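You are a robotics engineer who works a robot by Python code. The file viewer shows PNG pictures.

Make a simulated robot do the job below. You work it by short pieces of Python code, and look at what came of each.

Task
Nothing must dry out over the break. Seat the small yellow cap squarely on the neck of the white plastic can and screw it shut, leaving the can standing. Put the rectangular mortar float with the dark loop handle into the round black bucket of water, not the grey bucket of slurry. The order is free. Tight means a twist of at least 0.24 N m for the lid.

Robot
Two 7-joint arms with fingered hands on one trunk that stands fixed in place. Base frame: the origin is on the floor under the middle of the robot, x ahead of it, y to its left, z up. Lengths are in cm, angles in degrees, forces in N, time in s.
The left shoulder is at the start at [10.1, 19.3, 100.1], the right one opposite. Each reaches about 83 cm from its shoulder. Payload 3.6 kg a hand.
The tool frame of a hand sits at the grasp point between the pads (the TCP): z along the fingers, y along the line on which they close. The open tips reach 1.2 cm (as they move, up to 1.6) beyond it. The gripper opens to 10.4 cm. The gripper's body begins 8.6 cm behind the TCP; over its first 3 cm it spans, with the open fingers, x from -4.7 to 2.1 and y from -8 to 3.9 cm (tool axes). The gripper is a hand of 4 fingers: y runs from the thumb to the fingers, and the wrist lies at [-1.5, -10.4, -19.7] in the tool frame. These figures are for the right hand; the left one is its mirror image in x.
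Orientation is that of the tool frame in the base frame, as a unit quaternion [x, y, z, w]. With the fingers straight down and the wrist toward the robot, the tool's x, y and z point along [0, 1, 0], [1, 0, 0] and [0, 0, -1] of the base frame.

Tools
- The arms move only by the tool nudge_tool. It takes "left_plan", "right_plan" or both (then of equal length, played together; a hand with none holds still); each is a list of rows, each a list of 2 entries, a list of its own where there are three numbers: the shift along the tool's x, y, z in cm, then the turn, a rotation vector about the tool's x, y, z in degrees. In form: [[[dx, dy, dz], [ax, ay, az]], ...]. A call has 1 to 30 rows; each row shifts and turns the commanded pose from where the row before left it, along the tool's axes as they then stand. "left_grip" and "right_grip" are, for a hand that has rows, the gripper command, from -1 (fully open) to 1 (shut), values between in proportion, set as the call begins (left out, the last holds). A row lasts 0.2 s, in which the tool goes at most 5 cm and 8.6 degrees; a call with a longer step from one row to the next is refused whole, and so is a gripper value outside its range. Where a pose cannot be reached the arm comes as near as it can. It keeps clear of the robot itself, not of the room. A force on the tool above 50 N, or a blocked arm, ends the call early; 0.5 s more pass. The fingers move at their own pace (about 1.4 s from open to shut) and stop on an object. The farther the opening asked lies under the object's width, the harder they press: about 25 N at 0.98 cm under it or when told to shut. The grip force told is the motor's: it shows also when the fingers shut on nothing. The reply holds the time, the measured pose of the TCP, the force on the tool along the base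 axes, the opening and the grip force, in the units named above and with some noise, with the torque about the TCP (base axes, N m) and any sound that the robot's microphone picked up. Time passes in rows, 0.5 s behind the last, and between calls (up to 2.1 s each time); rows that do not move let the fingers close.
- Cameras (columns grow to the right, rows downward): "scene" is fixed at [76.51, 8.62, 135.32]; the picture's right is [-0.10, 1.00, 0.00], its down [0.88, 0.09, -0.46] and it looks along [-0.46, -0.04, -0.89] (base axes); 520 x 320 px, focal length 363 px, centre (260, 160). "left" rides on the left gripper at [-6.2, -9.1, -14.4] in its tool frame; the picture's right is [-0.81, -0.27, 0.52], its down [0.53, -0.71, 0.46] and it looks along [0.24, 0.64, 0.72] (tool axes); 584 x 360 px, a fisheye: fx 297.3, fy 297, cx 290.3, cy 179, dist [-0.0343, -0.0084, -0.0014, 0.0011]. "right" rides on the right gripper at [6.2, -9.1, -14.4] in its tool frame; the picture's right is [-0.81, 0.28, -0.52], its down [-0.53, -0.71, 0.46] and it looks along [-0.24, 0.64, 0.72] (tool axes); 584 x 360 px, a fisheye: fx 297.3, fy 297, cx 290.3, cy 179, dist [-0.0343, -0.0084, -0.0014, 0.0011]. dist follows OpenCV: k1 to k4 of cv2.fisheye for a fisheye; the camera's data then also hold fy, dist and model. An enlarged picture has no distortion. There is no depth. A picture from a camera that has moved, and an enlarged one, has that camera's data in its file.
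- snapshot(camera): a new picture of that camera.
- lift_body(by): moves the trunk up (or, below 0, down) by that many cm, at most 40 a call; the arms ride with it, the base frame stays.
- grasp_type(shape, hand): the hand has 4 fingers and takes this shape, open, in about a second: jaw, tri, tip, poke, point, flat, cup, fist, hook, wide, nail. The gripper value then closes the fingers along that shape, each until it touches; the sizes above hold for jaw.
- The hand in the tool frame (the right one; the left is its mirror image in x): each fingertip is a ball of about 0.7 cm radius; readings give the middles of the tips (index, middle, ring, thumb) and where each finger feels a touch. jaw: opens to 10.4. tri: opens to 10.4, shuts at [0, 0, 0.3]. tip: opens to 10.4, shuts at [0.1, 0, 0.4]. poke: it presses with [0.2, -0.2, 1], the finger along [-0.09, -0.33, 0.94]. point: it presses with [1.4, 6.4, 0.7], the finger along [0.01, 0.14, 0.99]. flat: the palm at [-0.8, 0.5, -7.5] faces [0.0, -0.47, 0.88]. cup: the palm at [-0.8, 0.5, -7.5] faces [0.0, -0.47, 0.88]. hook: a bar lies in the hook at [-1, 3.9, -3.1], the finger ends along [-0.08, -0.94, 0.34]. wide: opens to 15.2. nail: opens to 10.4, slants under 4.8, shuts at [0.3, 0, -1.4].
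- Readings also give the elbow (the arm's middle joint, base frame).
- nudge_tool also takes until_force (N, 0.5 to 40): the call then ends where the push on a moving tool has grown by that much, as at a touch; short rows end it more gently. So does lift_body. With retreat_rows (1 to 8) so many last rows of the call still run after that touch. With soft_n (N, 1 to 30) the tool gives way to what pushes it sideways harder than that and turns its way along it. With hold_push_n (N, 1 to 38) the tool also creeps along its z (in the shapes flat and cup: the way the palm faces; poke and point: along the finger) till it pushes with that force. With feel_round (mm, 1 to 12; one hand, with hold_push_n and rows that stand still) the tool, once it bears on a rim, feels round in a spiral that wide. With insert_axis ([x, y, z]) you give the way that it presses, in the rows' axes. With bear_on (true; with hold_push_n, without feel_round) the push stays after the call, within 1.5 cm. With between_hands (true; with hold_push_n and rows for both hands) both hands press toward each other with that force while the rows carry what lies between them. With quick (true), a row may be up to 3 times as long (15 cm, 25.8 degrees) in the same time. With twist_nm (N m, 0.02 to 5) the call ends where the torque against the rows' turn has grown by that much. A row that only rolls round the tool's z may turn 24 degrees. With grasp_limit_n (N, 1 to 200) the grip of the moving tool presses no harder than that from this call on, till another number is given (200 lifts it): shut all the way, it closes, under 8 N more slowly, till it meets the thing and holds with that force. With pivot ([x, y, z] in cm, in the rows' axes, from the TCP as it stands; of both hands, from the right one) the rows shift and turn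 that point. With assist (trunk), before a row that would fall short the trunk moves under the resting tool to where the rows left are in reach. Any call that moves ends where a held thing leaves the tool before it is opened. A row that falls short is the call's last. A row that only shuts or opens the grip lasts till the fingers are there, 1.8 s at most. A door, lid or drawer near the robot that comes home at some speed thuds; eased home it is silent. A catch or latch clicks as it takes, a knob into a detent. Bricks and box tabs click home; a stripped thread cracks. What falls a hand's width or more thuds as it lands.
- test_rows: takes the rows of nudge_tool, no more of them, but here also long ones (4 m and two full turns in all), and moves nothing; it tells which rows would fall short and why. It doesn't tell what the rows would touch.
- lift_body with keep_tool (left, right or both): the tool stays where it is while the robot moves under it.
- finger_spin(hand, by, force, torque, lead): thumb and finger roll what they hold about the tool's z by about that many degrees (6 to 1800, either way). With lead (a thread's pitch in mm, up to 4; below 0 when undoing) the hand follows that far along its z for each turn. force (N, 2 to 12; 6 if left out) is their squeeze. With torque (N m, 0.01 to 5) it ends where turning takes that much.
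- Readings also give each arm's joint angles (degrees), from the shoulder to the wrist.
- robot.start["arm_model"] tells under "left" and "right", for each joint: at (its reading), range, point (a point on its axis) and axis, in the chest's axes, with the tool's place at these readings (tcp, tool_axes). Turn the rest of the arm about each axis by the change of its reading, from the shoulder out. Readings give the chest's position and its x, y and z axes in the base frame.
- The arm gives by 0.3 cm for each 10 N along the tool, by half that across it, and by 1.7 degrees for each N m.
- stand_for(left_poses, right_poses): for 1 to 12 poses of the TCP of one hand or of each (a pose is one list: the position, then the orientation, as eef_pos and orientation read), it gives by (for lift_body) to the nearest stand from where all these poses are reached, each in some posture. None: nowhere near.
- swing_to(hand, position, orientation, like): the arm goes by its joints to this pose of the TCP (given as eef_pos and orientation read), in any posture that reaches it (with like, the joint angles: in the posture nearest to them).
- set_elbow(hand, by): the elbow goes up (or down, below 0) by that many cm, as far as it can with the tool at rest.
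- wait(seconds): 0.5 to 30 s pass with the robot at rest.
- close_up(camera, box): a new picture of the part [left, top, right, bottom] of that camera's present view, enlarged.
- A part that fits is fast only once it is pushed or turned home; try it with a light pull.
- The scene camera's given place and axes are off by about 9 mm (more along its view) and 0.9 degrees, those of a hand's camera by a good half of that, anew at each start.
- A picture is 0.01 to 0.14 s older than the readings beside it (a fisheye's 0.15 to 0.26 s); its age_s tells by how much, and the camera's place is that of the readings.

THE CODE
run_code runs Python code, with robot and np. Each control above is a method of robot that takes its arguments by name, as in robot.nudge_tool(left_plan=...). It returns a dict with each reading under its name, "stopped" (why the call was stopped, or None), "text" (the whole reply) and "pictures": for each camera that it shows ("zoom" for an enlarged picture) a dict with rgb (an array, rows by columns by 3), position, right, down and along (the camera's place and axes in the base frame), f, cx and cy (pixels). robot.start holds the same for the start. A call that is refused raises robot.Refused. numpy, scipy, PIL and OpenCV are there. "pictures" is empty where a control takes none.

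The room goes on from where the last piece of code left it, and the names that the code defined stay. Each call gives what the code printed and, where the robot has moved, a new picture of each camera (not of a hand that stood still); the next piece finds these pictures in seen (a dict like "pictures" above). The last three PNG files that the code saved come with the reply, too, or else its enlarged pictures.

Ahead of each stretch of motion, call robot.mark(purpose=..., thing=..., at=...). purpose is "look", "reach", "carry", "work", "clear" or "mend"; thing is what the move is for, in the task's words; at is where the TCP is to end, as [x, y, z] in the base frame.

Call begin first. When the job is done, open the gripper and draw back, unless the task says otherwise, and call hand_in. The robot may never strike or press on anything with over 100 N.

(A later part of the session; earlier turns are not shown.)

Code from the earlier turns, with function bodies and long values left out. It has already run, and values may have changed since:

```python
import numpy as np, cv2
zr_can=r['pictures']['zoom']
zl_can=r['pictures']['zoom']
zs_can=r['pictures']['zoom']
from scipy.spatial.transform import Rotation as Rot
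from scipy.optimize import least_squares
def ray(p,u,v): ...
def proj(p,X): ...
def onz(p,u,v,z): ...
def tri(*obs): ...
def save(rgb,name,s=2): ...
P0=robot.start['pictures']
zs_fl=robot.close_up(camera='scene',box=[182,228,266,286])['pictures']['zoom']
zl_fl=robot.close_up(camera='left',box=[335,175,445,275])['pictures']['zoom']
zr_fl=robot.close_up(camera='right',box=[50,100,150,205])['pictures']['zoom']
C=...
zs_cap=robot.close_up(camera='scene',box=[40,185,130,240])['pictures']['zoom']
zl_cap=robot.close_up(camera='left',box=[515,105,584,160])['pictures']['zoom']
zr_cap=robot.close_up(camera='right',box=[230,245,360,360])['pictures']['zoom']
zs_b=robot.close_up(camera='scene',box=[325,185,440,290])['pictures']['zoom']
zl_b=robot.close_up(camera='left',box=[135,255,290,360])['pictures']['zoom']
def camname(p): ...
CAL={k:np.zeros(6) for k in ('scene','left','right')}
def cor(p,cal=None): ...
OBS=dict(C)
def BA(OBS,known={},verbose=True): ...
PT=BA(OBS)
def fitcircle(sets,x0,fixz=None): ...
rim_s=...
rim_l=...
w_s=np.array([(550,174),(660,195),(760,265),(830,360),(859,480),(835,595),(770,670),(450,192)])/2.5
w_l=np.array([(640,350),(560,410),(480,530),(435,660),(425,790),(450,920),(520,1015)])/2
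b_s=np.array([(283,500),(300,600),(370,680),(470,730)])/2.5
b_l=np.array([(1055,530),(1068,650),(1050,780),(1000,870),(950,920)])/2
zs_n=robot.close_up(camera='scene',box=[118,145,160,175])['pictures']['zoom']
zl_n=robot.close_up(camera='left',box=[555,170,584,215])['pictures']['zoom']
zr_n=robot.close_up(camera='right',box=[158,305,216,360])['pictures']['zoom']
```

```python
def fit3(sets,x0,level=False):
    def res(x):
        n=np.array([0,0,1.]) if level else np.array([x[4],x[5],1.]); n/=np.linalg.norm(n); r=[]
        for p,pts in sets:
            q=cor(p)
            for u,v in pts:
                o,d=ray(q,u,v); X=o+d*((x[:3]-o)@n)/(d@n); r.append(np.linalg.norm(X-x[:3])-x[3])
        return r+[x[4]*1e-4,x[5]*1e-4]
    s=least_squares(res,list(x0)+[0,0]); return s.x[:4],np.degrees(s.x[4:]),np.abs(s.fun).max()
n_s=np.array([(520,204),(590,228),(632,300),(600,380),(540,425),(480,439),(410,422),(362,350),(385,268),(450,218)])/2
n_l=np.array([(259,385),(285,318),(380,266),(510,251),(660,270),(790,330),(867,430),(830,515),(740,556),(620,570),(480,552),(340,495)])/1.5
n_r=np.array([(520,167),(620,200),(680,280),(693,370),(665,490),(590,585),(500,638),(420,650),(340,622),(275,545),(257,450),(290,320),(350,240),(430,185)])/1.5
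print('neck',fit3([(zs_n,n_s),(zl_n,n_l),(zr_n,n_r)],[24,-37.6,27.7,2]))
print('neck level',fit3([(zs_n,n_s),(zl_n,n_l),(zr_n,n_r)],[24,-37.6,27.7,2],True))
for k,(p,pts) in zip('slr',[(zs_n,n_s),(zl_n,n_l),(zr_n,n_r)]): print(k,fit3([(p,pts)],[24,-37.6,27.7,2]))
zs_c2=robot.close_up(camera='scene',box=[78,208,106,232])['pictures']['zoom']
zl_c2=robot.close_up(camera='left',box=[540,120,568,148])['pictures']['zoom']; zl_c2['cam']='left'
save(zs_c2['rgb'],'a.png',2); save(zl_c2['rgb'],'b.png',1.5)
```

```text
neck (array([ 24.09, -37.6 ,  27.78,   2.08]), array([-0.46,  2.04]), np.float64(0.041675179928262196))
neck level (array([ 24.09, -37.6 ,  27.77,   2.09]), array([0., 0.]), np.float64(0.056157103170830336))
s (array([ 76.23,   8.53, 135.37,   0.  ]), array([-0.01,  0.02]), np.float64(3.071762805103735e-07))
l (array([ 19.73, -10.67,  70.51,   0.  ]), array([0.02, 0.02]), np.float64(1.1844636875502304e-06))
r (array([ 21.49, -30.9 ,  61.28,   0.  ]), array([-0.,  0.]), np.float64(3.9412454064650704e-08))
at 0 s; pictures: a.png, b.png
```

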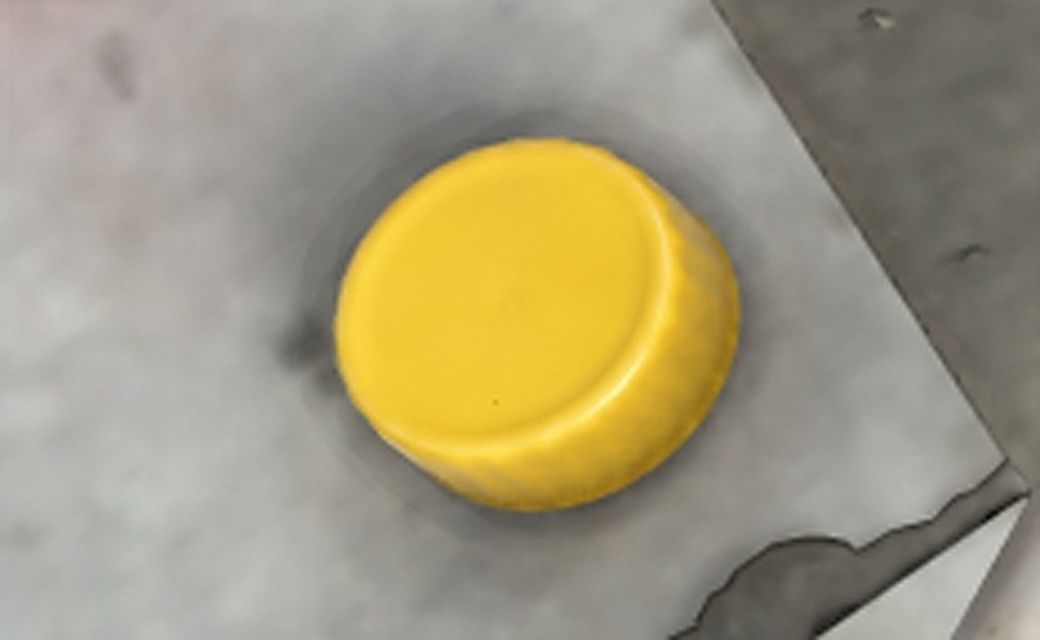

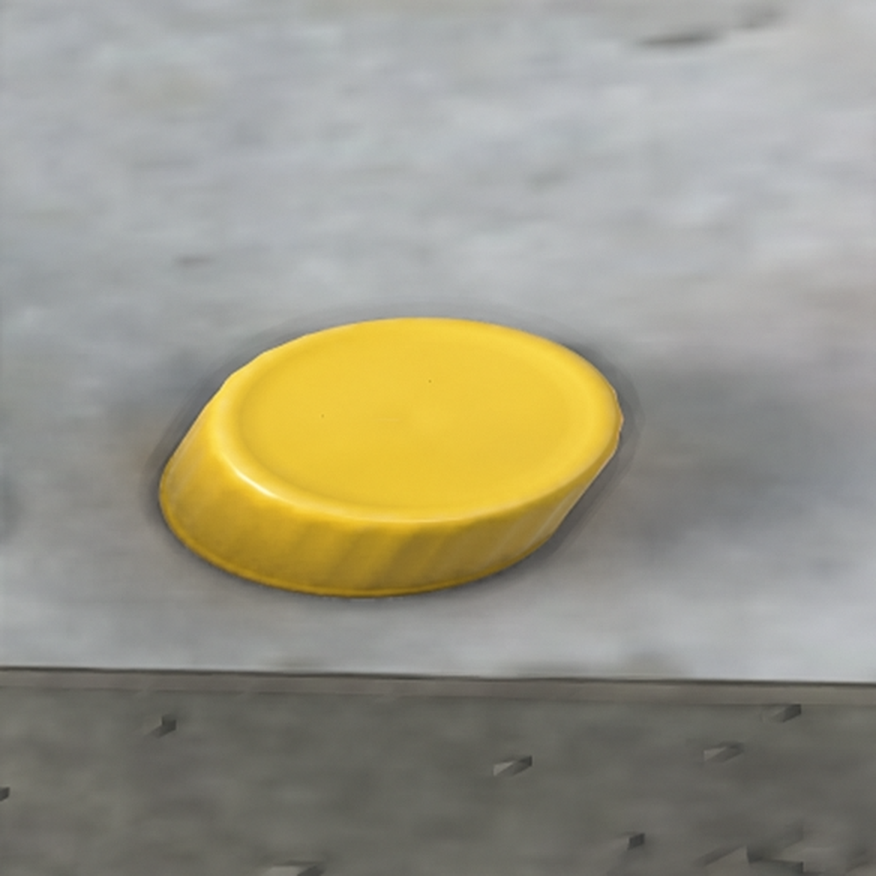

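```python
ct_s=np.array([(545,138),(460,157),(380,220),(335,320),(360,405),(600,150)])/2
ct_l=np.array([(420,317),(320,331),(240,368),(540,338),(605,380),(623,420)])/1.5
cb_s=np.array([(725,250),(739,305),(715,385),(640,475),(540,511),(475,497)])/2
cb_l=np.array([(160,495),(185,545),(260,583),(360,596),(470,582),(535,548)])/1.5
print('top',fitcircle([(zs_c2,ct_s),(zl_c2,ct_l)],[40.3,-56,9.2,2.3]))
print('bot',fitcircle([(zs_c2,cb_s),(zl_c2,cb_l)],[40.3,-56,7.2,2.3]))
print(tri((cor(zs_c2),503/2,297/2),(cor(zl_c2),415/1.5,415/1.5)))
# can bottom corners from the scene view
for uv in [(283,300),(362,245)]:
    print([onz(cor(zs_can),*uv,z) for z in (0,2,4)])
print('front top corners',tri((cor(zs_can),238,212),(cor(zr_can),400,105),(cor(zl_can),205,245)),tri((cor(zs_can),315,160),(cor(zr_can),165,205),(cor(zl_can),205,345)))
print('handle',tri((cor(zs_can),184,72),(cor(zr_can),388,540)))
def Rz(yaw,pitch=0,roll=0):
    # fingers down, tool y heading yaw (deg from +x); pitch about tool x (positive: wrist comes over the TCP)
    R0=np.array([[0,1,0],[1,0,0],[0,0,-1.]])
    return Rot.from_euler('z',yaw,degrees=True).as_matrix()@R0@Rot.from_euler('x',pitch,degrees=True).as_matrix()@Rot.from_euler('y',roll,degrees=True).as_matrix()
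print(Rz(0,20)@np.array([0,-10.4,-19.7]))
def pose(p,R): return [float(a) for a in p]+[float(a) for a in Rot.from_matrix(R).as_quat()]
for yaw in (-90,-60,-30,0,30,60,90):
    r=robot.stand_for(right_poses=[pose([40.3,-56,8.3],Rz(yaw))]); print(yaw,r['text'])
```

```text
top (array([ 40.42, -56.01,   9.11,   2.25]), np.float64(0.05247741818085094))
bot (array([ 40.42, -56.02,   7.09,   2.34]), np.float64(0.05685627990233133))
(array([ 40.43, -56.05,   9.16]), [0.05, 0.05])
[array([ 31.59, -36.75,   0.  ]), array([ 32.25, -36.08,   2.  ]), array([ 32.91, -35.42,   4.  ])]
[array([ 25.08, -30.27,   0.  ]), array([ 25.84, -29.69,   2.  ]), array([ 26.59, -29.12,   4.  ])]
front top corners (array([ 32.14, -35.  ,  23.17]), [0.42, 0.45, 0.04]) (array([ 26.1 , -29.67,  22.46]), [0.21, 0.56, 0.51])
handle (array([ 18.93, -42.94,  22.35]), [0.11, 0.11])
[-3.04  0.   22.07]
-90 by: None
-60 by: None
-30 by: None
0 by: None
30 by: None
60 by: None
90 by: None
at 0 s; pictures: scene
```

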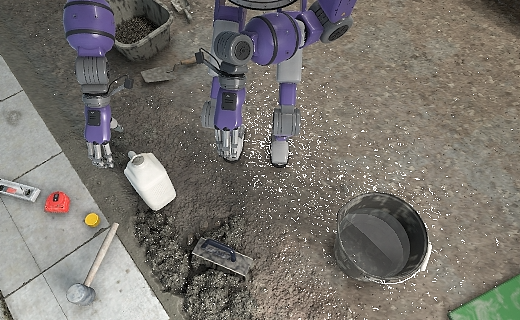

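```python
print(r.keys(), r['by'] if 'by' in r else None)
def sf(hand,p,R):
    return robot.stand_for(**{hand+'_poses':[pose(p,R)]}).get('by')
for z in (8.3,10,12,15,20):
    print('z',z,[(yaw,sf('right',[40.4,-56,z],Rz(yaw))) for yaw in (-90,-60,-45,-30,0,30)])
for pitch in (-30,-20,-10,10,20):
    print('pitch',pitch,[(yaw,sf('right',[40.4,-56,8.3],Rz(yaw,pitch))) for yaw in (-90,-60,-45,-30,0)])
print('neck',[(yaw,sf('right',[24.1,-37.6,28.5],Rz(yaw))) for yaw in range(-180,180,30)])
print('float L',[(yaw,pitch,sf('left',[46,-9,9],Rz(yaw,pitch))) for yaw in (-16,164) for pitch in (0,-17,17)])
print('float R',[(yaw,pitch,sf('right',[46,-9,9],Rz(yaw,pitch))) for yaw in (-16,164) for pitch in (0,-17,17)])
print('bucket L',[(yaw,pitch,sf('left',[40.5,43,13],Rz(yaw,pitch))) for yaw in (-16,15,45) for pitch in (0,17)])
```

```text
dict_keys(['stopped', 'text', 'by', 'pictures']) None
z 8.3 [(-90, None), (-60, None), (-45, None), (-30, None), (0, None), (30, None)]
z 10 [(-90, None), (-60, None), (-45, None), (-30, None), (0, None), (30, None)]
z 12 [(-90, None), (-60, None), (-45, None), (-30, None), (0, None), (30, None)]
z 15 [(-90, -20.0), (-60, -20.0), (-45, -20.0), (-30, -20.0), (0, None), (30, None)]
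z 20 [(-90, -20.0), (-60, -20.0), (-45, -20.0), (-30, -20.0), (0, -20.0), (30, None)]
pitch -30 [(-90, None), (-60, None), (-45, None), (-30, None), (0, None)]
pitch -20 [(-90, None), (-60, None), (-45, None), (-30, None), (0, None)]
pitch -10 [(-90, None), (-60, None), (-45, None), (-30, None), (0, None)]
pitch 10 [(-90, None), (-60, None), (-45, None), (-30, None), (0, None)]
pitch 20 [(-90, None), (-60, None), (-45, None), (-30, None), (0, None)]
neck [(-180, -20.0), (-150, -10.0), (-120, -10.0), (-90, -10.0), (-60, -10.0), (-30, -10.0), (0, -10.0), (30, -10.0), (60, -20.0), (90, -20.0), (120, -20.0), (150, -20.0)]
float L [(-16, 0, None), (-16, -17, None), (-16, 17, None), (164, 0, None), (164, -17, None), (164, 17, None)]
float R [(-16, 0, None), (-16, -17, None), (-16, 17, -20.0), (164, 0, None), (164, -17, None), (164, 17, None)]
bucket L [(-16, 0, -20.0), (-16, 17, -20.0), (15, 0, -20.0), (15, 17, -20.0), (45, 0, -20.0), (45, 17, -20.0)]
at 0 s; pictures: scene
```

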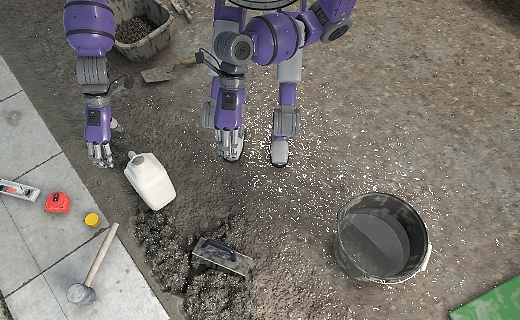

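```python
S=dict(robot.start)
CMD={h:(np.array(S[h+'_eef_pos'],float),Rot.from_quat(S[h+'_orientation']).as_matrix()) for h in ('left','right')}
def rows_from(p0,R0,poses):
    rows=[];p,R=np.array(p0,float),R0
    for q,Q in poses:
        q=np.array(q,float)
        rows.append([[float(a) for a in R.T@(q-p)],[float(a) for a in np.degrees(Rot.from_matrix(R.T@Q).as_rotvec())]])
        p,R=q,Q
    return rows
def test(hand,poses):
    return robot.test_rows(**{hand+'_plan':rows_from(*CMD[hand],poses)})
r=test('right',[([40.4,-56,40],Rz(-60)),([40.4,-56,8.3],Rz(-60))]); print(r['text']); print(r.keys())
r=test('right',[([40.4,-56,40],Rz(-45,15)),([40.4,-56,8.3],Rz(-45,15))]); print(r['text'])
r=test('left',[([46,-9,50],Rz(-16,10)),([46,-9,9],Rz(-16,10))]); print(r['text'])
r=test('right',[([46,-9,50],Rz(-16,0)),([46,-9,9],Rz(-16,0))]); print(r['text'])
AM=robot.start['arm_model']
def fk(hand,q,chest):
    m=AM[hand]; T=np.eye(4); pts=[]
    for a0,a,pt,ax in zip(m['at'],q,m['point'],m['axis']):
        pt=np.array(pt);ax=np.array(ax)/np.linalg.norm(ax)
        pts.append(T[:3,:3]@pt+T[:3,3])
        R=Rot.from_rotvec(ax*np.radians(a-a0)).as_matrix()
        M=np.eye(4);M[:3,:3]=R;M[:3,3]=pt-R@pt
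        T=T@M
    p=T[:3,:3]@np.array(m['tcp'])+T[:3,3]; R=T[:3,:3]@np.array(m['tool_axes']).T
    cp,cR=chest
    return cp+cR@p,cR@R,np.array([cp+cR@x for x in pts])
def chest_of(s): return np.array(s['chest position'],float),np.array(s['chest axes'],float).T
for h in ('left','right'):
    p,R,pts=fk(h,S[h+'_joint angles'],chest_of(S)); print(p,R,pts)
```

```text
right hand would fall short: row 2 (row 2: the arm is stretched; short by 24.6 cm and 0.0 degrees; no clear posture reaches the last pose from here; with assist the robot looks for a place from which the rows are in reach)
right fingertips at the last pose, as now bent (base frame): [[43.8, -60.7, 8.0], [42.3, -61.7, 7.9], [40.9, -62.5, 8.3], [37.4, -50.9, 8.1]]
dict_keys(['stopped', 'text', 'right hand would fall short', 'right fingertips at the last pose, as now bent (base frame)', 'pictures'])
right hand would fall short: row 2 (row 2: the arm is stretched; short by 27.7 cm and 0.0 degrees; no clear posture reaches the last pose from here; with assist the robot looks for a place from which the rows are in reach)
right fingertips at the last pose, as now bent (base frame): [[44.7, -59.5, 6.5], [43.5, -60.8, 6.4], [42.4, -62.0, 6.8], [36.3, -51.9, 9.6]]
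left hand would fall short: row 2 (row 2: joint 2 at its end (1 is at the shoulder); short by 23.7 cm and 0.0 degrees; the last pose is in reach with the trunk moved by -20.0 cm; with assist the robot looks for a place from which the rows are in reach)
left fingertips at the last pose, as now bent (base frame): [[51.3, -11.1, 7.7], [51.9, -9.5, 7.6], [52.5, -7.9, 8.0], [40.4, -7.4, 9.8]]
right hand would fall short: row 2 (row 2: the arm would meet the other arm; short by 38.6 cm and 0.0 degrees; no clear posture reaches the last pose from here; with assist the robot looks for a place from which the rows are in reach)
right fingertips at the last pose, as now bent (base frame): [[51.8, -10.1, 8.7], [51.4, -11.7, 8.6], [50.9, -13.4, 9.0], [40.3, -7.4, 8.8]]
[28.81 -4.63 56.15] [[-0.  1. -0.]
 [ 1.  0. -0.]
 [-0. -0. -1.]] [[ 10.24  12.52 100.05]
 [ 10.24  19.32 100.05]
 [  6.83  19.91  91.36]
 [  0.38  18.89  70.31]
 [  6.08  11.08  70.27]
 [ 18.38  -3.08  75.88]
 [ 21.69  -3.1   71.48]]
[ 30.71 -36.91  46.83] [[-0.  1. -0.]
 [ 1.  0. -0.]
 [-0. -0. -1.]] [[ 10.24 -12.4  100.05]
 [ 10.24 -19.2  100.05]
 [  5.33 -25.58  95.28]
 [ -3.95 -40.69  82.19]
 [  3.29 -41.28  75.82]
 [ 20.32 -38.39  66.58]
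 [ 23.62 -38.39  62.18]]
at 0 s; pictures: scene
```

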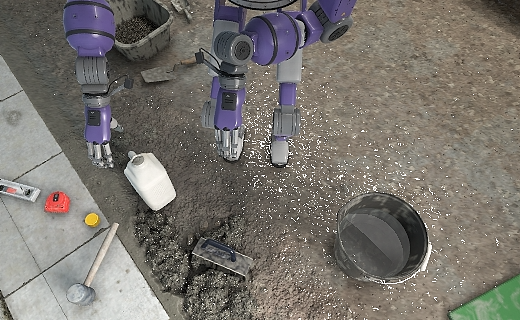

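```python
import time
t0=time.time()
def bis(hand,xy,R,lo=-5,hi=40,n=7):
    for _ in range(n):
        m=(lo+hi)/2
        b=sf(hand,[xy[0],xy[1],m],R)
        if b is None: lo=m
        else: hi=m
    return hi
data=[]
for xy,yaw in [((40.4,-56),-60),((60,-25),0),((40,-25),0),((10,-55),-90),((20,-45),-60)]:
    R=Rz(yaw); z=bis('right',xy,R); w=np.array([*xy,z])+R@np.array([-1.5,-10.4,-19.7]); data.append(w); print(xy,yaw,z,w,time.time()-t0)
s=least_squares(lambda x:[np.linalg.norm(w-np.array([x[0],-19.2,x[1]]))-x[2] for w in data],[20,80,60]); print(s.x,s.fun)
```

```text
(40.4, -56) -60 13.28125 [ 33.9  -47.74  32.98] 1.4119610786437988
(60, -25) 0 13.984375 [ 49.6  -26.5   33.68] 2.7023351192474365
(40, -25) 0 4.4921875 [ 29.6  -26.5   24.19] 3.9929800033569336
(10, -55) -90 8.7109375 [  8.5  -44.6   28.41] 5.264798402786255
(20, -45) -60 5.1953125 [ 13.5  -36.74  24.9 ] 6.5272057056427
[15.67 79.86 57.8 ] [ 0.03 -0.04  0.05  0.02 -0.06]
at 0 s; pictures: scene
```

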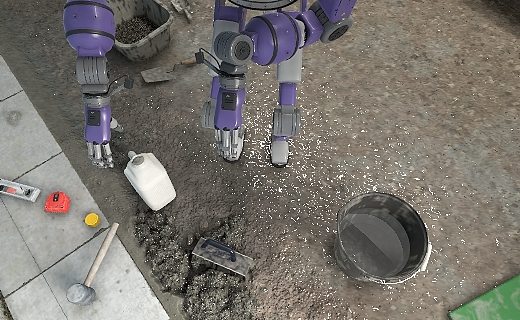

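```python
def frame(zdir,ydir):
    z=np.array(zdir,float);z/=np.linalg.norm(z);y=np.array(ydir,float);y-=z*(y@z);y/=np.linalg.norm(y)
    return np.stack([np.cross(y,z),y,z],1)
t0=time.time()
for p in ([28.5,-33,20],[27,-31,23],[22,-33,21]):
  for az in (-135,-110,-90):
    out=[]
    for el in (20,45,70):
        z=[np.cos(np.radians(el))*np.cos(np.radians(az)),np.cos(np.radians(el))*np.sin(np.radians(az)),-np.sin(np.radians(el))]
        for nm,y in (('f',[1,-1,0]),('b',[-1,1,0]),('u',[0,0,1])):
            out.append((el,nm,sf('left',p,frame(z,y))))
    print(p,az,[o for o in out if o[2] is not None])
print(time.time()-t0)
for pitch in (0,10,17,25):
    print('float L',pitch,[(y,bis('left',(47,y),Rz(-17,pitch),n=6)) for y in (-10,-6)])
```

```text
[28.5, -33, 20] -135 []
[28.5, -33, 20] -110 []
[28.5, -33, 20] -90 []
[27, -31, 23] -135 []
[27, -31, 23] -110 [(70, 'u', -20.0)]
[27, -31, 23] -90 []
[22, -33, 21] -135 []
[22, -33, 21] -110 []
[22, -33, 21] -90 []
14.518211603164673
float L 0 [(-10, 23.828125), (-6, 21.71875)]
float L 10 [(-10, 13.984375), (-6, 11.875)]
float L 17 [(-10, 14.6875), (-6, 12.578125)]
float L 25 [(-10, 17.5), (-6, 14.6875)]
at 0 s; pictures: scene
```

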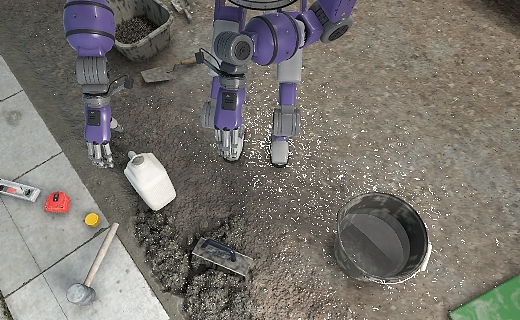

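```python
A,B,Cc,D=[PT[k] for k in 'ABCD']
fc=(A+B+Cc+D)/4; fu=(B+Cc-A-D); fu/=np.linalg.norm(fu); fv=(Cc+D-A-B); fv-=fu*(fv@fu); fv/=np.linalg.norm(fv); fn=np.cross(fv,fu)
print(fc,fu,fv,fn,np.linalg.norm(B-A),np.linalg.norm(D-A))
def onplane(p,u,v,c,n):
    o,d=ray(cor(p),u,v); return o+d*((c-o)@n)/(d@n)
for nm,uv in dict(top1=(175,60),top2=(305,108),under1=(175,93),under2=(293,137),footL=(135,108),footR=(315,183),basetop1=(165,105),basetop2=(290,150),endR=(325,150),bendL=(160,68)).items():
    X=onplane(zs_fl,*uv,fc,fv)-fc; print(nm,round(X@fu,2),round(X@fn,2))
print(tri((cor(zl_fl),350,243),(cor(zr_fl),365,335),(cor(zs_fl),175,68)))
print(tri((cor(zl_fl),166,287),(cor(zr_fl),236,207),(cor(zs_fl),303,117)))
for uv in [(250,249),(258,285)]:
    X=onplane(zl_fl,*uv,fc+fn*3.3,fn)-fc; print(X@fu,X@fv)
save(zs_fl['rgb'],'a.png',2.5)
```

```text
[47.87 -7.37  5.63] [0.29 0.96 0.  ] [ 0.91 -0.27  0.3 ] [-0.29  0.08  0.95] 20.506640697870488 6.948682661902143
top1 -5.54 7.42
top2 3.29 8.19
under1 -5.46 3.57
under2 2.74 4.3
footL -8.29 -0.34
footR 4.57 -0.07
basetop1 -6.14 1.61
basetop2 2.64 2.62
endR 4.93 4.37
bendL -6.55 5.77
(array([ 44.35, -12.12,  11.58]), [0.07, 0.04, 0.03])
(array([46.71, -3.84, 11.84]), [0.05, 0.12, 0.14])
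-0.6861732965903115 0.987215641618893
-0.5562943972577328 -0.7832710826065072
at 0 s; pictures: a.png
```

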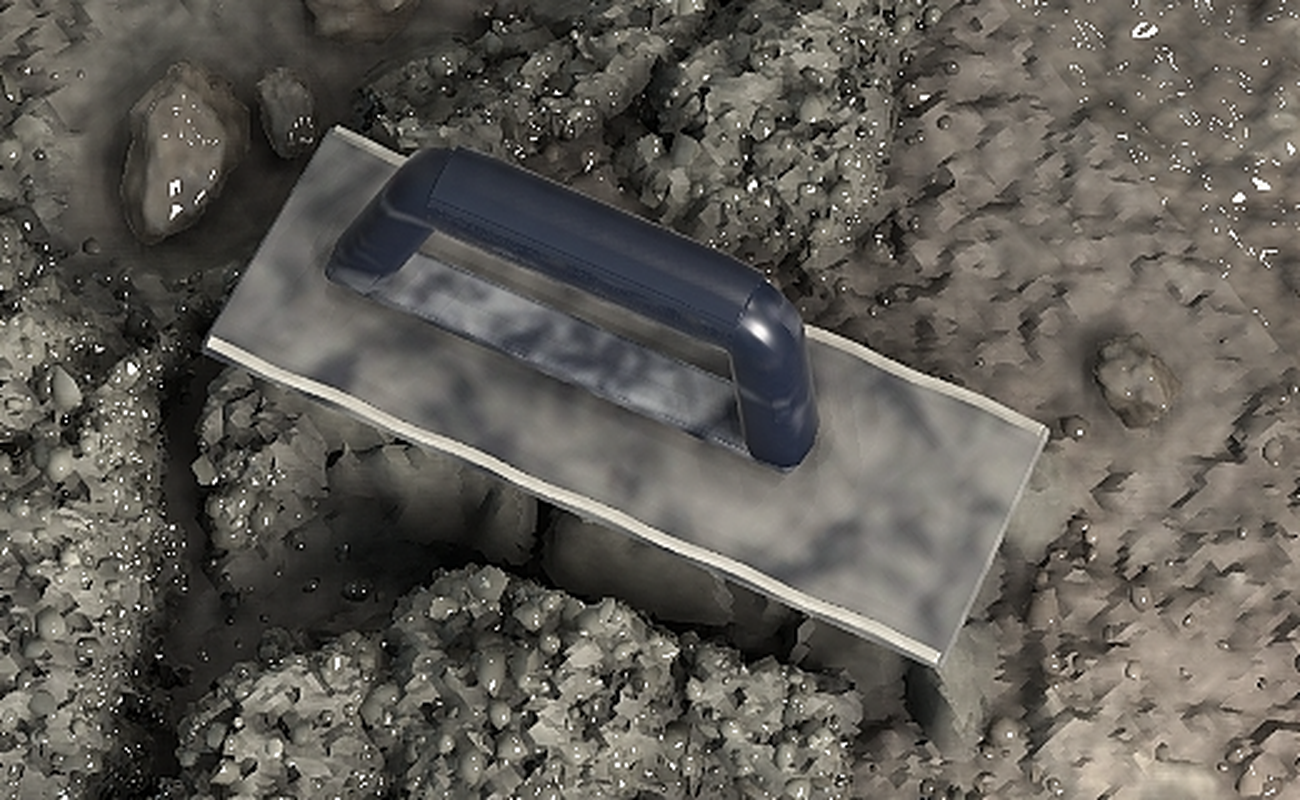

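```python
print(Rz(-17,0,15)@np.array([1.5,-10.4,-19.7]),Rz(-17,0,0)@np.array([1.5,-10.4,-19.7]))
for roll in (0,-15,-30):
    print('roll',roll,[(pitch,round(bis('left',(46.1,-7.6),Rz(-17,pitch,roll),lo=4,hi=28,n=5),1)) for pitch in (-10,-5,0,5,10,15)])
```

```text
[-11.01  -0.45  19.42] [-9.51  4.48 19.7 ]
roll 0 [(-10, 26.5), (-5, 22.8), (0, 22.8), (5, 17.5), (10, 12.2), (15, 13.0)]
roll -15 [(-10, 22.8), (-5, 22.8), (0, 19.8), (5, 11.5), (10, 11.5), (15, 12.2)]
roll -30 [(-10, 13.8), (-5, 13.0), (0, 13.0), (5, 12.2), (10, 13.0), (15, 13.0)]
at 0 s; pictures: scene
```

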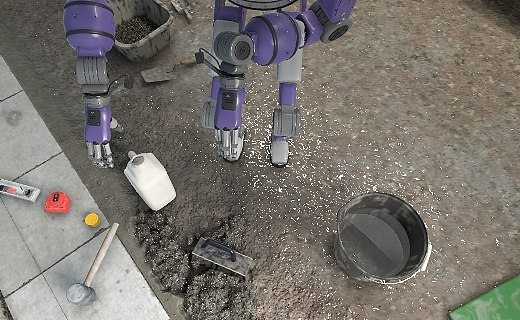

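```python
from scipy.spatial.transform import Slerp
from scipy.interpolate import PchipInterpolator
def path(hand,wps,n=None,vmax=4.0,wmax=7.5,ease=True,start=None):
    """smooth path through waypoints [(p,R),...] -> list of poses"""
    p0,R0=start or CMD[hand]
    ps=np.array([p0]+[np.array(w[0],float) for w in wps]); Rs=Rot.from_matrix([R0]+[w[1] for w in wps])
    cost=[max(np.linalg.norm(ps[i+1]-ps[i])/vmax,np.degrees((Rs[i].inv()*Rs[i+1]).magnitude())/wmax,1e-3) for i in range(len(wps))]
    t=np.r_[0,np.cumsum(cost)]; f=PchipInterpolator(t,ps); g=Slerp(t,Rs)
    N=n or max(1,int(np.ceil(t[-1]+(1.5 if ease else 0))))
    while True:
        w=np.ones(N)
        if ease and N>=4: w[0]=0.55; w[-1]=0.35; w[-2]=0.7
        s=np.minimum(np.cumsum(w)/w.sum()*t[-1],t[-1])
        poses=[(f(a),g(a).as_matrix()) for a in s]
        rows=rows_from(p0,R0,poses)
        if max(np.linalg.norm(r[0]) for r in rows)<=4.95 and max(np.linalg.norm(r[1]) for r in rows)<=8.5: return poses
        if n: raise Exception('too few rows')
        N+=1
def show(r,hands=('left','right')):
    print('t',r.get('t'),'stopped',r.get('stopped'))
    for h in hands:
        if h+'_eef_pos' in r:
            print(h,r[h+'_eef_pos'],r[h+'_orientation'],'F',r[h+'_contact_force'],'T',r[h+'_torque'],'open',r[h+'_opening'],'gf',r[h+'_finger_force'],'q',r[h+'_joint angles'])
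    std={'stopped','text','t','pictures'}
    for k,v in r.items():
        if k not in std and not any(k==h+'_'+x for h in('left','right') for x in ('eef_pos','orientation','contact_force','torque','opening','finger_force','joint angles','shape','elbow','fingertips')) and k not in('chest axes',): print('  ',k,':',v)
def meas(r,h): return np.array(r[h+'_eef_pos'],float),Rot.from_quat(r[h+'_orientation']).as_matrix()
def go(**kw):
    global S
    a={}
    for h in ('left','right'):
        if h in kw:
            poses=kw.pop(h); a[h]=poses; kw[h+'_plan']=rows_from(*CMD[h],poses)
    r=robot.nudge_tool(**kw); S=r
    for h,poses in a.items():
        CMD[h]=(np.array(poses[-1][0],float),poses[-1][1]) if not r['stopped'] else meas(r,h)
    for k,p in r['pictures'].items(): p['cam']=k
    show(r,tuple(a)); return r
def grip(w): return float(np.clip(1-2*w/10.4,-1,1))
pr=path('right',[([40.4,-56,42.5],Rz(-65))],n=11)
pl=path('left',[([46.5,-5,53],Rz(-17,4,-18))],n=11)
print(robot.test_rows(left_plan=rows_from(*CMD['left'],pl),right_plan=rows_from(*CMD['right'],pr))['text'])
```

```text
every row is in reach
left fingertips at the last pose, as now bent (base frame): [[51.9, -7.3, 52.5], [52.4, -5.8, 51.9], [53.0, -4.2, 51.7], [40.9, -3.3, 53.2]]
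right fingertips at the last pose, as now bent (base frame): [[43.4, -61.0, 42.2], [41.9, -61.8, 42.1], [40.3, -62.6, 42.5], [37.9, -50.7, 42.3]]
at 0 s; pictures: scene
```

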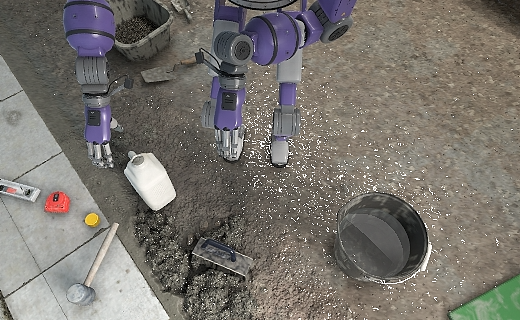

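```python
robot.mark(purpose='reach',thing='small yellow cap',at=[40.4,-56,19.7])
r=robot.grasp_type(shape='tri',hand='right'); show(r,('right',)); print(r['right_fingertips'])
r=go(left=pl,right=pr,right_grip=grip(7.4),left_grip=grip(6.5)); print(r['right_fingertips'],r['left_fingertips'])
P1=r['pictures']
```

```text
t 0.9 stopped None
right [30.65, -36.93, 46.92] [0.707, 0.708, 0.0, 0.0] F [0.2, 0.7, 0.3] T [-0.03, 0.03, -0.01] open 10.22 gf 0.1 q [-7.9, 43.0, 5.6, 108.4, 24.7, -26.0, 19.7]
   trunk travel left (down, up) : [-22.8, 30.8]
   chest position : [8.66, 0.06, 101.28]
[[0.96, 5.79, 0.39], [-0.96, 5.89, 0.3], [-2.54, -0.74, -5.04], [-0.04, -5.94, 0.22]]
t 3.6 stopped None
left [46.51, -4.83, 52.98] [0.79, 0.592, -0.146, 0.066] F [-0.5, -0.4, -0.5] T [-0.04, 0.02, -0.01] open 6.59 gf 0.0 q [49.7, 13.0, -42.4, 99.0, 16.0, -61.9, 33.8]
right [40.28, -55.89, 42.73] [0.976, 0.216, 0.0, -0.003] F [0.2, 0.1, -0.6] T [0.01, 0.03, 0.0] open 7.33 gf 0.0 q [35.3, 23.1, 23.6, 68.1, -4.5, -48.2, 48.3]
   left joints allow a turn about the tool's z of : [140.0, -80.0]
   right joints allow a turn about the tool's z of : [70.0, -40.0]
   trunk travel left (down, up) : [-22.8, 30.8]
   chest position : [8.65, 0.06, 101.3]
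[[0.92, 4.39, 0.3], [-0.91, 4.33, 0.39], [-2.51, -0.65, -5.58], [0.04, -4.58, 0.31]] [[-0.58, 3.96, 0.4], [1.06, 4.01, 0.39], [2.69, 4.06, 0.03], [-0.05, -4.0, 0.36]]
at 4 s; pictures: scene, right, left
```

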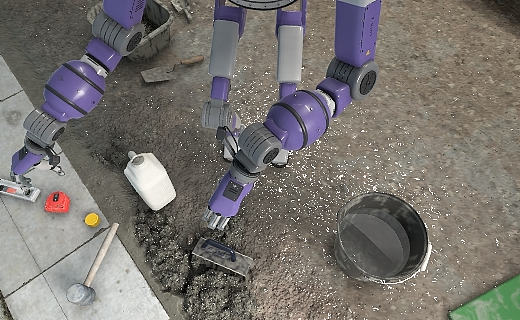

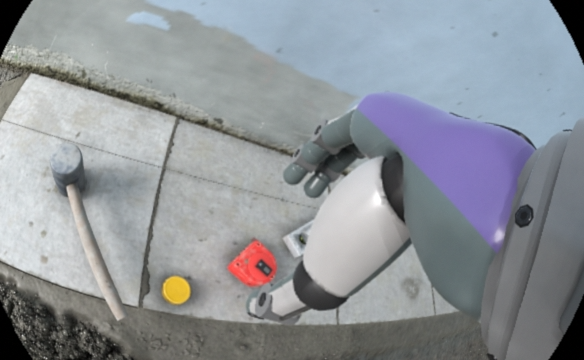

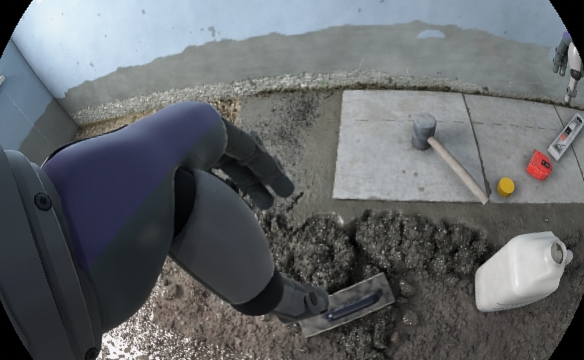

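```python
def cu(cam,box):
    p=robot.close_up(camera=cam,box=[int(round(b)) for b in box])['pictures']['zoom']; p['cam']=cam; return p
zr1=cu('right',[105,225,290,330]); zl1=cu('left',[470,140,584,290]); zl1f=cu('left',[295,260,405,350])
save(zr1['rgb'],'a.png',2); save(zl1['rgb'],'b.png',2); save(zl1f['rgb'],'c.png',1.5)
for k in ('cap','t1','t2','t3','ham','slab'): print(k,proj(cor(zr1),PT[k])*2,proj(cor(zl1),PT[k])*2)
print('neck',proj(cor(zl1),PT['neck'])*2)
for k in 'ABCD': print(k,proj(cor(zl1f),PT[k])*1.5)
```

```text
cap [594.25 600.78] [218.77 373.78]
t1 [926.44 430.76] [398.91 285.47]
t2 [1028.14  322.52] [447.84 227.6 ]
t3 [1094.97  488.62] [558.31 306.15]
ham [194.3  857.77] [ 96.61 441.98]
slab [334.76 748.3 ] [104.77 442.27]
neck [705.39 726.67]
A [738.94 391.56]
B [ 88.66 650.01]
C [  5.77 405.2 ]
D [627.18 157.33]
at 4 s; pictures: a.png, b.png, c.png
```

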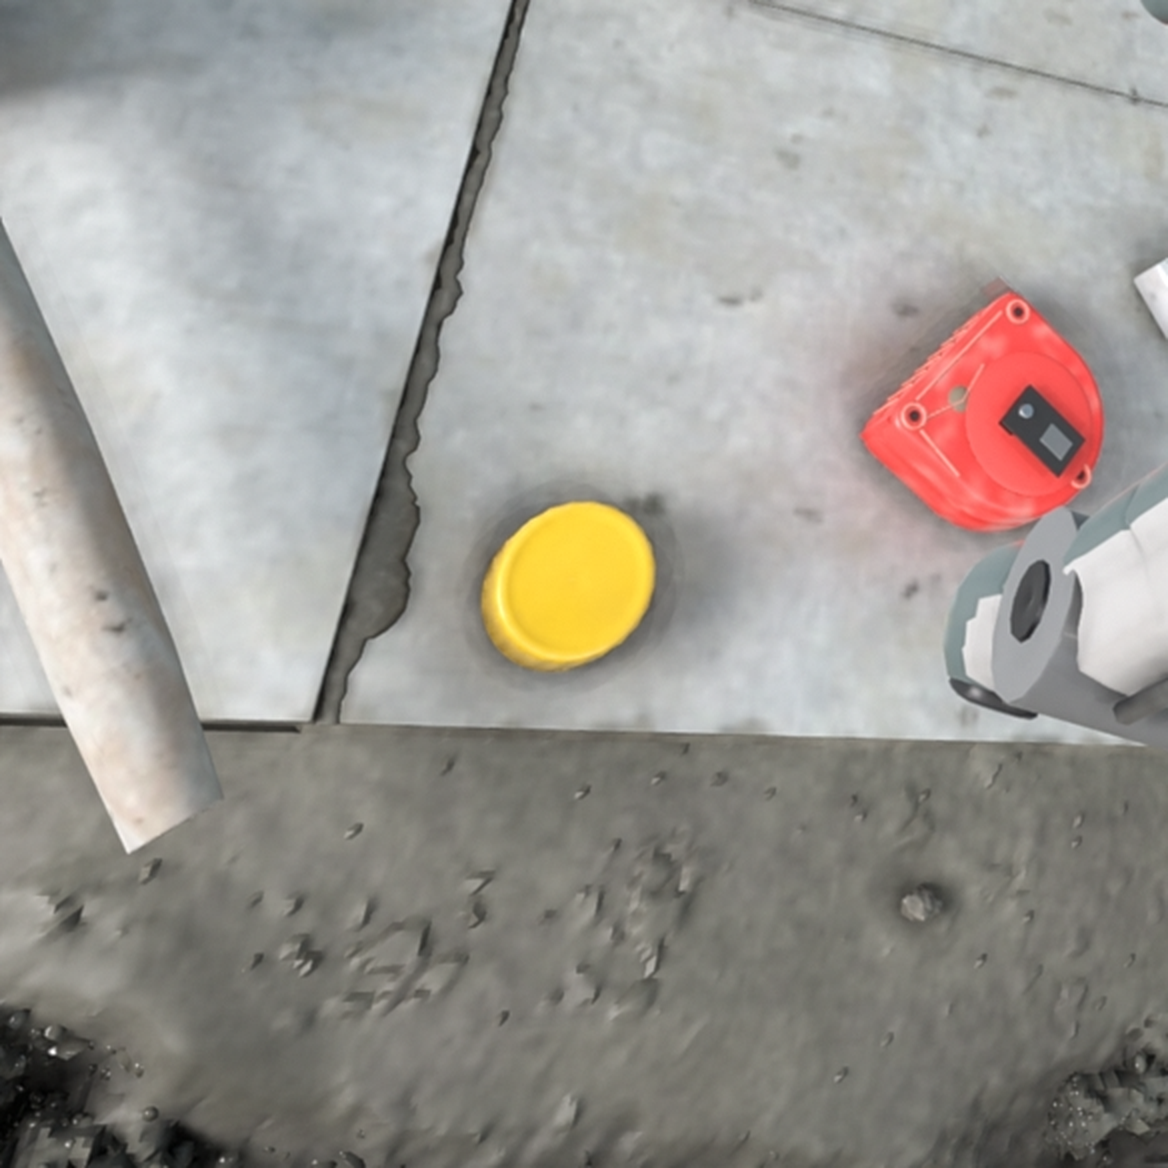

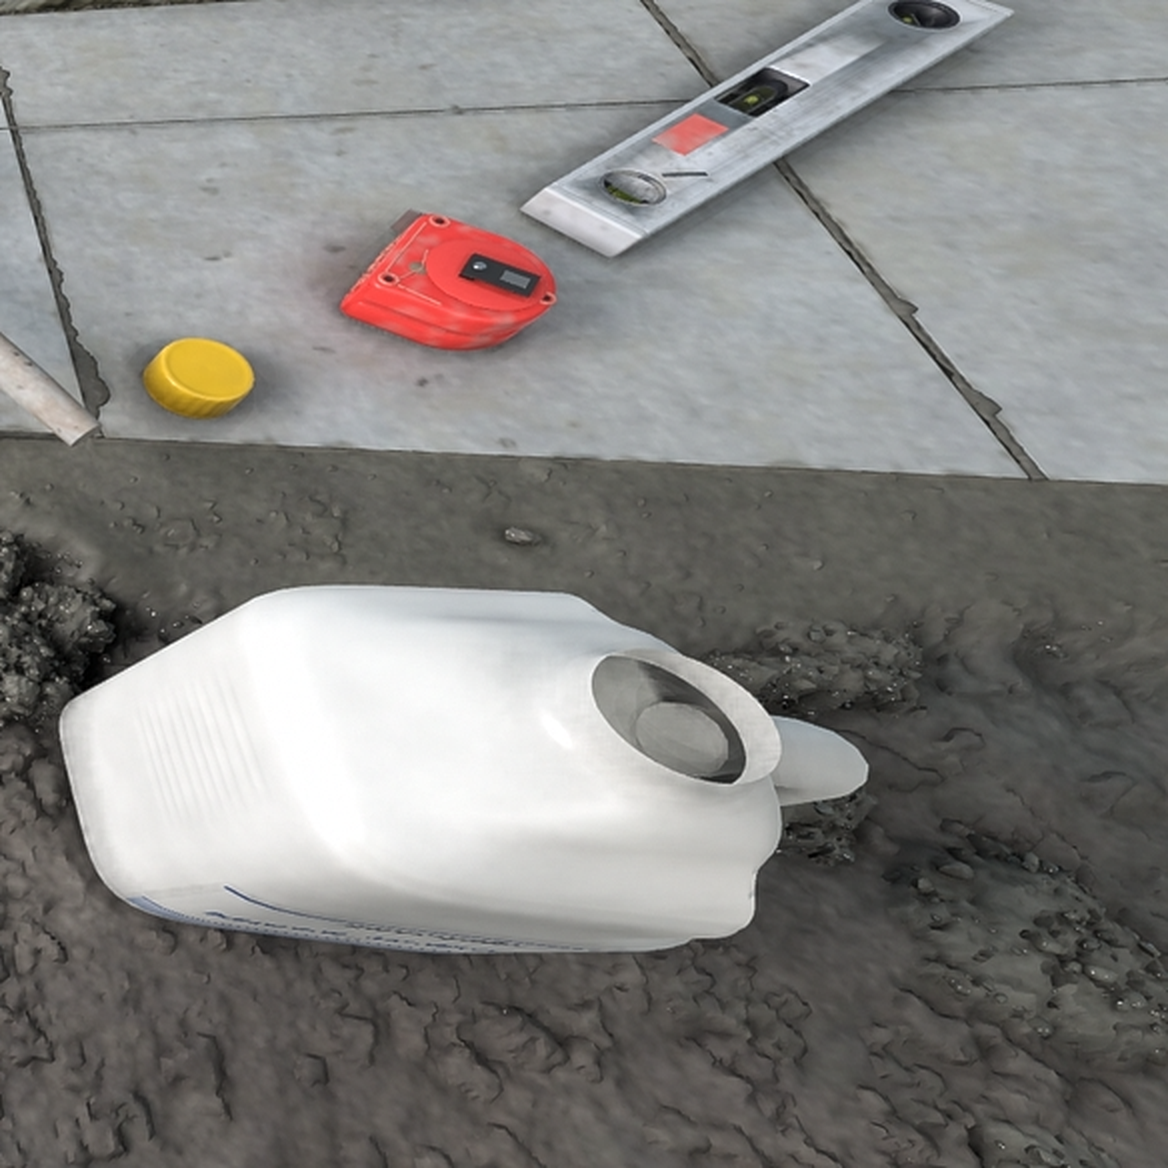

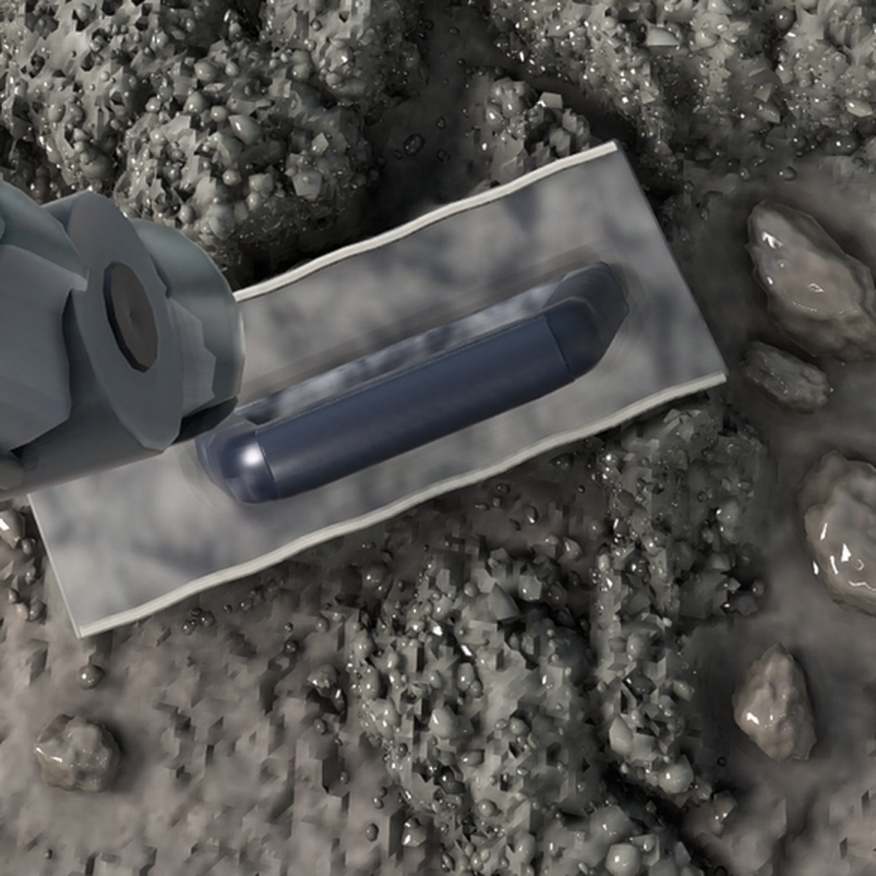

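```python
OBS['cap']=[(zs_c2,503/2,297/2),(zl_c2,415/1.5,415/1.5),(zr1,574/2,582/2),(zl1,208/2,367/2)]
OBS['t1']+=[(zr1,914/2,415/2),(zl1,389/2,279/2)]
OBS['t2']+=[(zr1,1018/2,311/2),(zl1,439/2,221/2)]
OBS['t3']+=[(zr1,1082/2,476/2),(zl1,549/2,298/2)]
OBS['neck']=[(zs_n,496/2,321/2),(zl_n,563/1.5,410/1.5),(zr_n,475/1.5,408/1.5),(zl1,686/2,717/2)]
OBS['A']=C['A']+[(zl1f,724/1.5,378/1.5)];OBS['B']=C['B']+[(zl1f,80/1.5,635/1.5)];OBS['D']=C['D']+[(zl1f,615/1.5,143/1.5)]
OBS.pop('slab',None)
PT=BA(OBS)
robot.mark(purpose='reach',thing='small yellow cap',at=[40.4,-56,19.9])
r=robot.lift_body(by=-22.8); S=r; show(r); print(r['chest axes'],r['right_elbow'],r['left_elbow'])
```

```text
{'scene': array([ 0.1 , -0.31, -1.22,  0.12,  0.03, -0.75]), 'left': array([-0.26,  0.05,  0.2 , -0.35, -0.04, -0.06]), 'right': array([ 0.32,  0.09,  0.28,  0.16, -0.05, -0.62])}
A [ 42.09 -16.18   3.47] [0.21 0.25 0.43] [0.11, 0.08, 0.1, 0.09]
B [47.92  3.79  3.48] [0.28 0.33 0.43] [0.09, 0.05, 0.02, 0.11]
C [54.31  1.89  5.64] [0.32 0.34 0.44] [0.03, 0.02, 0.02]
D [ 48.55 -18.02   5.68] [0.23 0.24 0.42] [0.06, 0.1, 0.04, 0.13]
neck [ 24.26 -37.95  27.2 ] [0.11 0.15 0.38] [0.01, 0.06, 0.04, 0.07]
cap [ 41.01 -56.37   8.57] [0.15 0.17 0.49] [0.03, 0.15, 0.08, 0.12]
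t1 [ 38.24 -67.74   9.73] [0.14 0.22 0.55] [0.04, 0.04, 0.12, 0.01, 0.11]
t2 [ 38.74 -73.46   9.95] [0.14 0.3  0.6 ] [0.03, 0.01, 0.09, 0.08]
t3 [ 32.52 -71.47   9.96] [0.12 0.27 0.58] [0.02, 0.07, 0.04, 0.08]
ham [ 42.29 -45.88  10.85] [0.3 0.3 0.8] [0.05, 0.05]
rib1 [35.41 31.18 25.76] [0.31 0.5  0.39] [0.12, 0.12]
rib2 [31.99 54.67 25.26] [0.38 0.67 0.45] [0.04, 0.04]
rib3 [45.42 56.54 25.23] [0.42 0.67 0.45] [0.02, 0.02]
t 6.9 stopped None
left [46.47, -5.02, 30.11] [0.79, 0.592, -0.147, 0.065] F [0.0, 0.3, 0.8] T [0.01, -0.03, 0.01] open 6.59 gf 0.0 q [43.0, 6.1, -33.3, 108.8, 7.3, -65.0, 23.4]
right [40.32, -56.01, 19.71] [0.976, 0.217, 0.0, -0.002] F [-0.2, 0.3, 0.5] T [0.01, 0.01, -0.01] open 7.33 gf 0.0 q [36.2, 17.9, 32.6, 76.7, -2.1, -46.8, 40.9]
   trunk travel left (down, up) : [0.0, 53.6]
   chest position : [14.82, -0.03, 79.03]
[[0.6744, 0.0, -0.7384], [0.0, 1.0, 0.0], [0.7384, 0.0, 0.6744]] [12.86, -30.11, 48.14] [15.91, 20.99, 46.15]
at 7 s; pictures: scene, right, left
```

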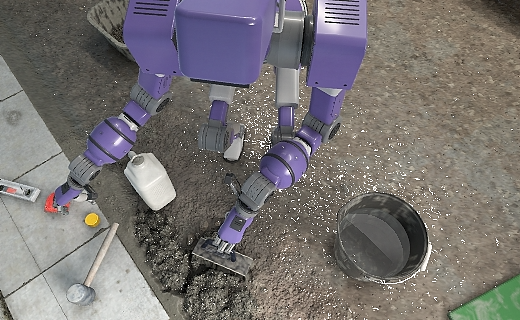

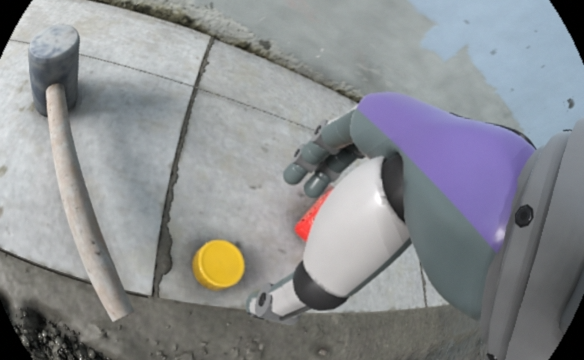

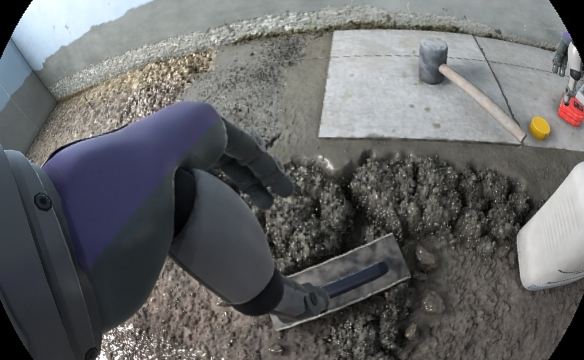

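```python
for h in ('left','right'): CMD[h]=(CMD[h][0]+[0,0,-22.8],CMD[h][1])
zr2=cu('right',[180,225,300,335]); zl2=cu('left',[515,25,584,150]); zs2=cu('scene',[40,175,120,235])
save(zr2['rgb'],'a.png',2); save(zl2['rgb'],'b.png',2); save(zs2['rgb'],'c.png',2)
for k in ('cap','t1','t2','t3'): print(k,proj(cor(zr2),PT[k])*2,proj(cor(zl2),PT[k])*2)
p,R=meas(S,'right'); print(p,S['right_fingertips'])
for t in S['right_fingertips']:
    X=p+R@np.array(t); print(X,proj(cor(zr2),X)*2,proj(cor(zl2),X)*2,proj(cor(zs2),X)*2)
```

```text
cap [476.62 349.42] [ 633.7  1084.44]
t1 [1284.68  -30.03] [ 797.44 1003.1 ]
t2 [1481.04 -258.67] [836.65 956.47]
t3 [1684.08  152.1 ] [ 959.07 1005.22]
[ 40.32 -56.01  19.71] [[0.92, 4.39, 0.3], [-0.91, 4.33, 0.39], [-2.51, -0.65, -5.58], [0.04, -4.58, 0.31]]
[ 43.01 -59.6   19.39] [1078.01 -394.29] [770.37 895.31] [382.8  409.99]
[ 41.33 -60.32  19.3 ] [1244.61 -266.77] [817.16 899.4 ] [380.88 358.49]
[ 37.78 -56.51  25.29] [1874.9    97.33] [1026.85  823.84] [451.32 195.75]
[ 38.42 -51.84  19.42] [772.19 741.21] [807.38 993.07] [667.69 299.27]
at 7 s; pictures: a.png, b.png, c.png
```

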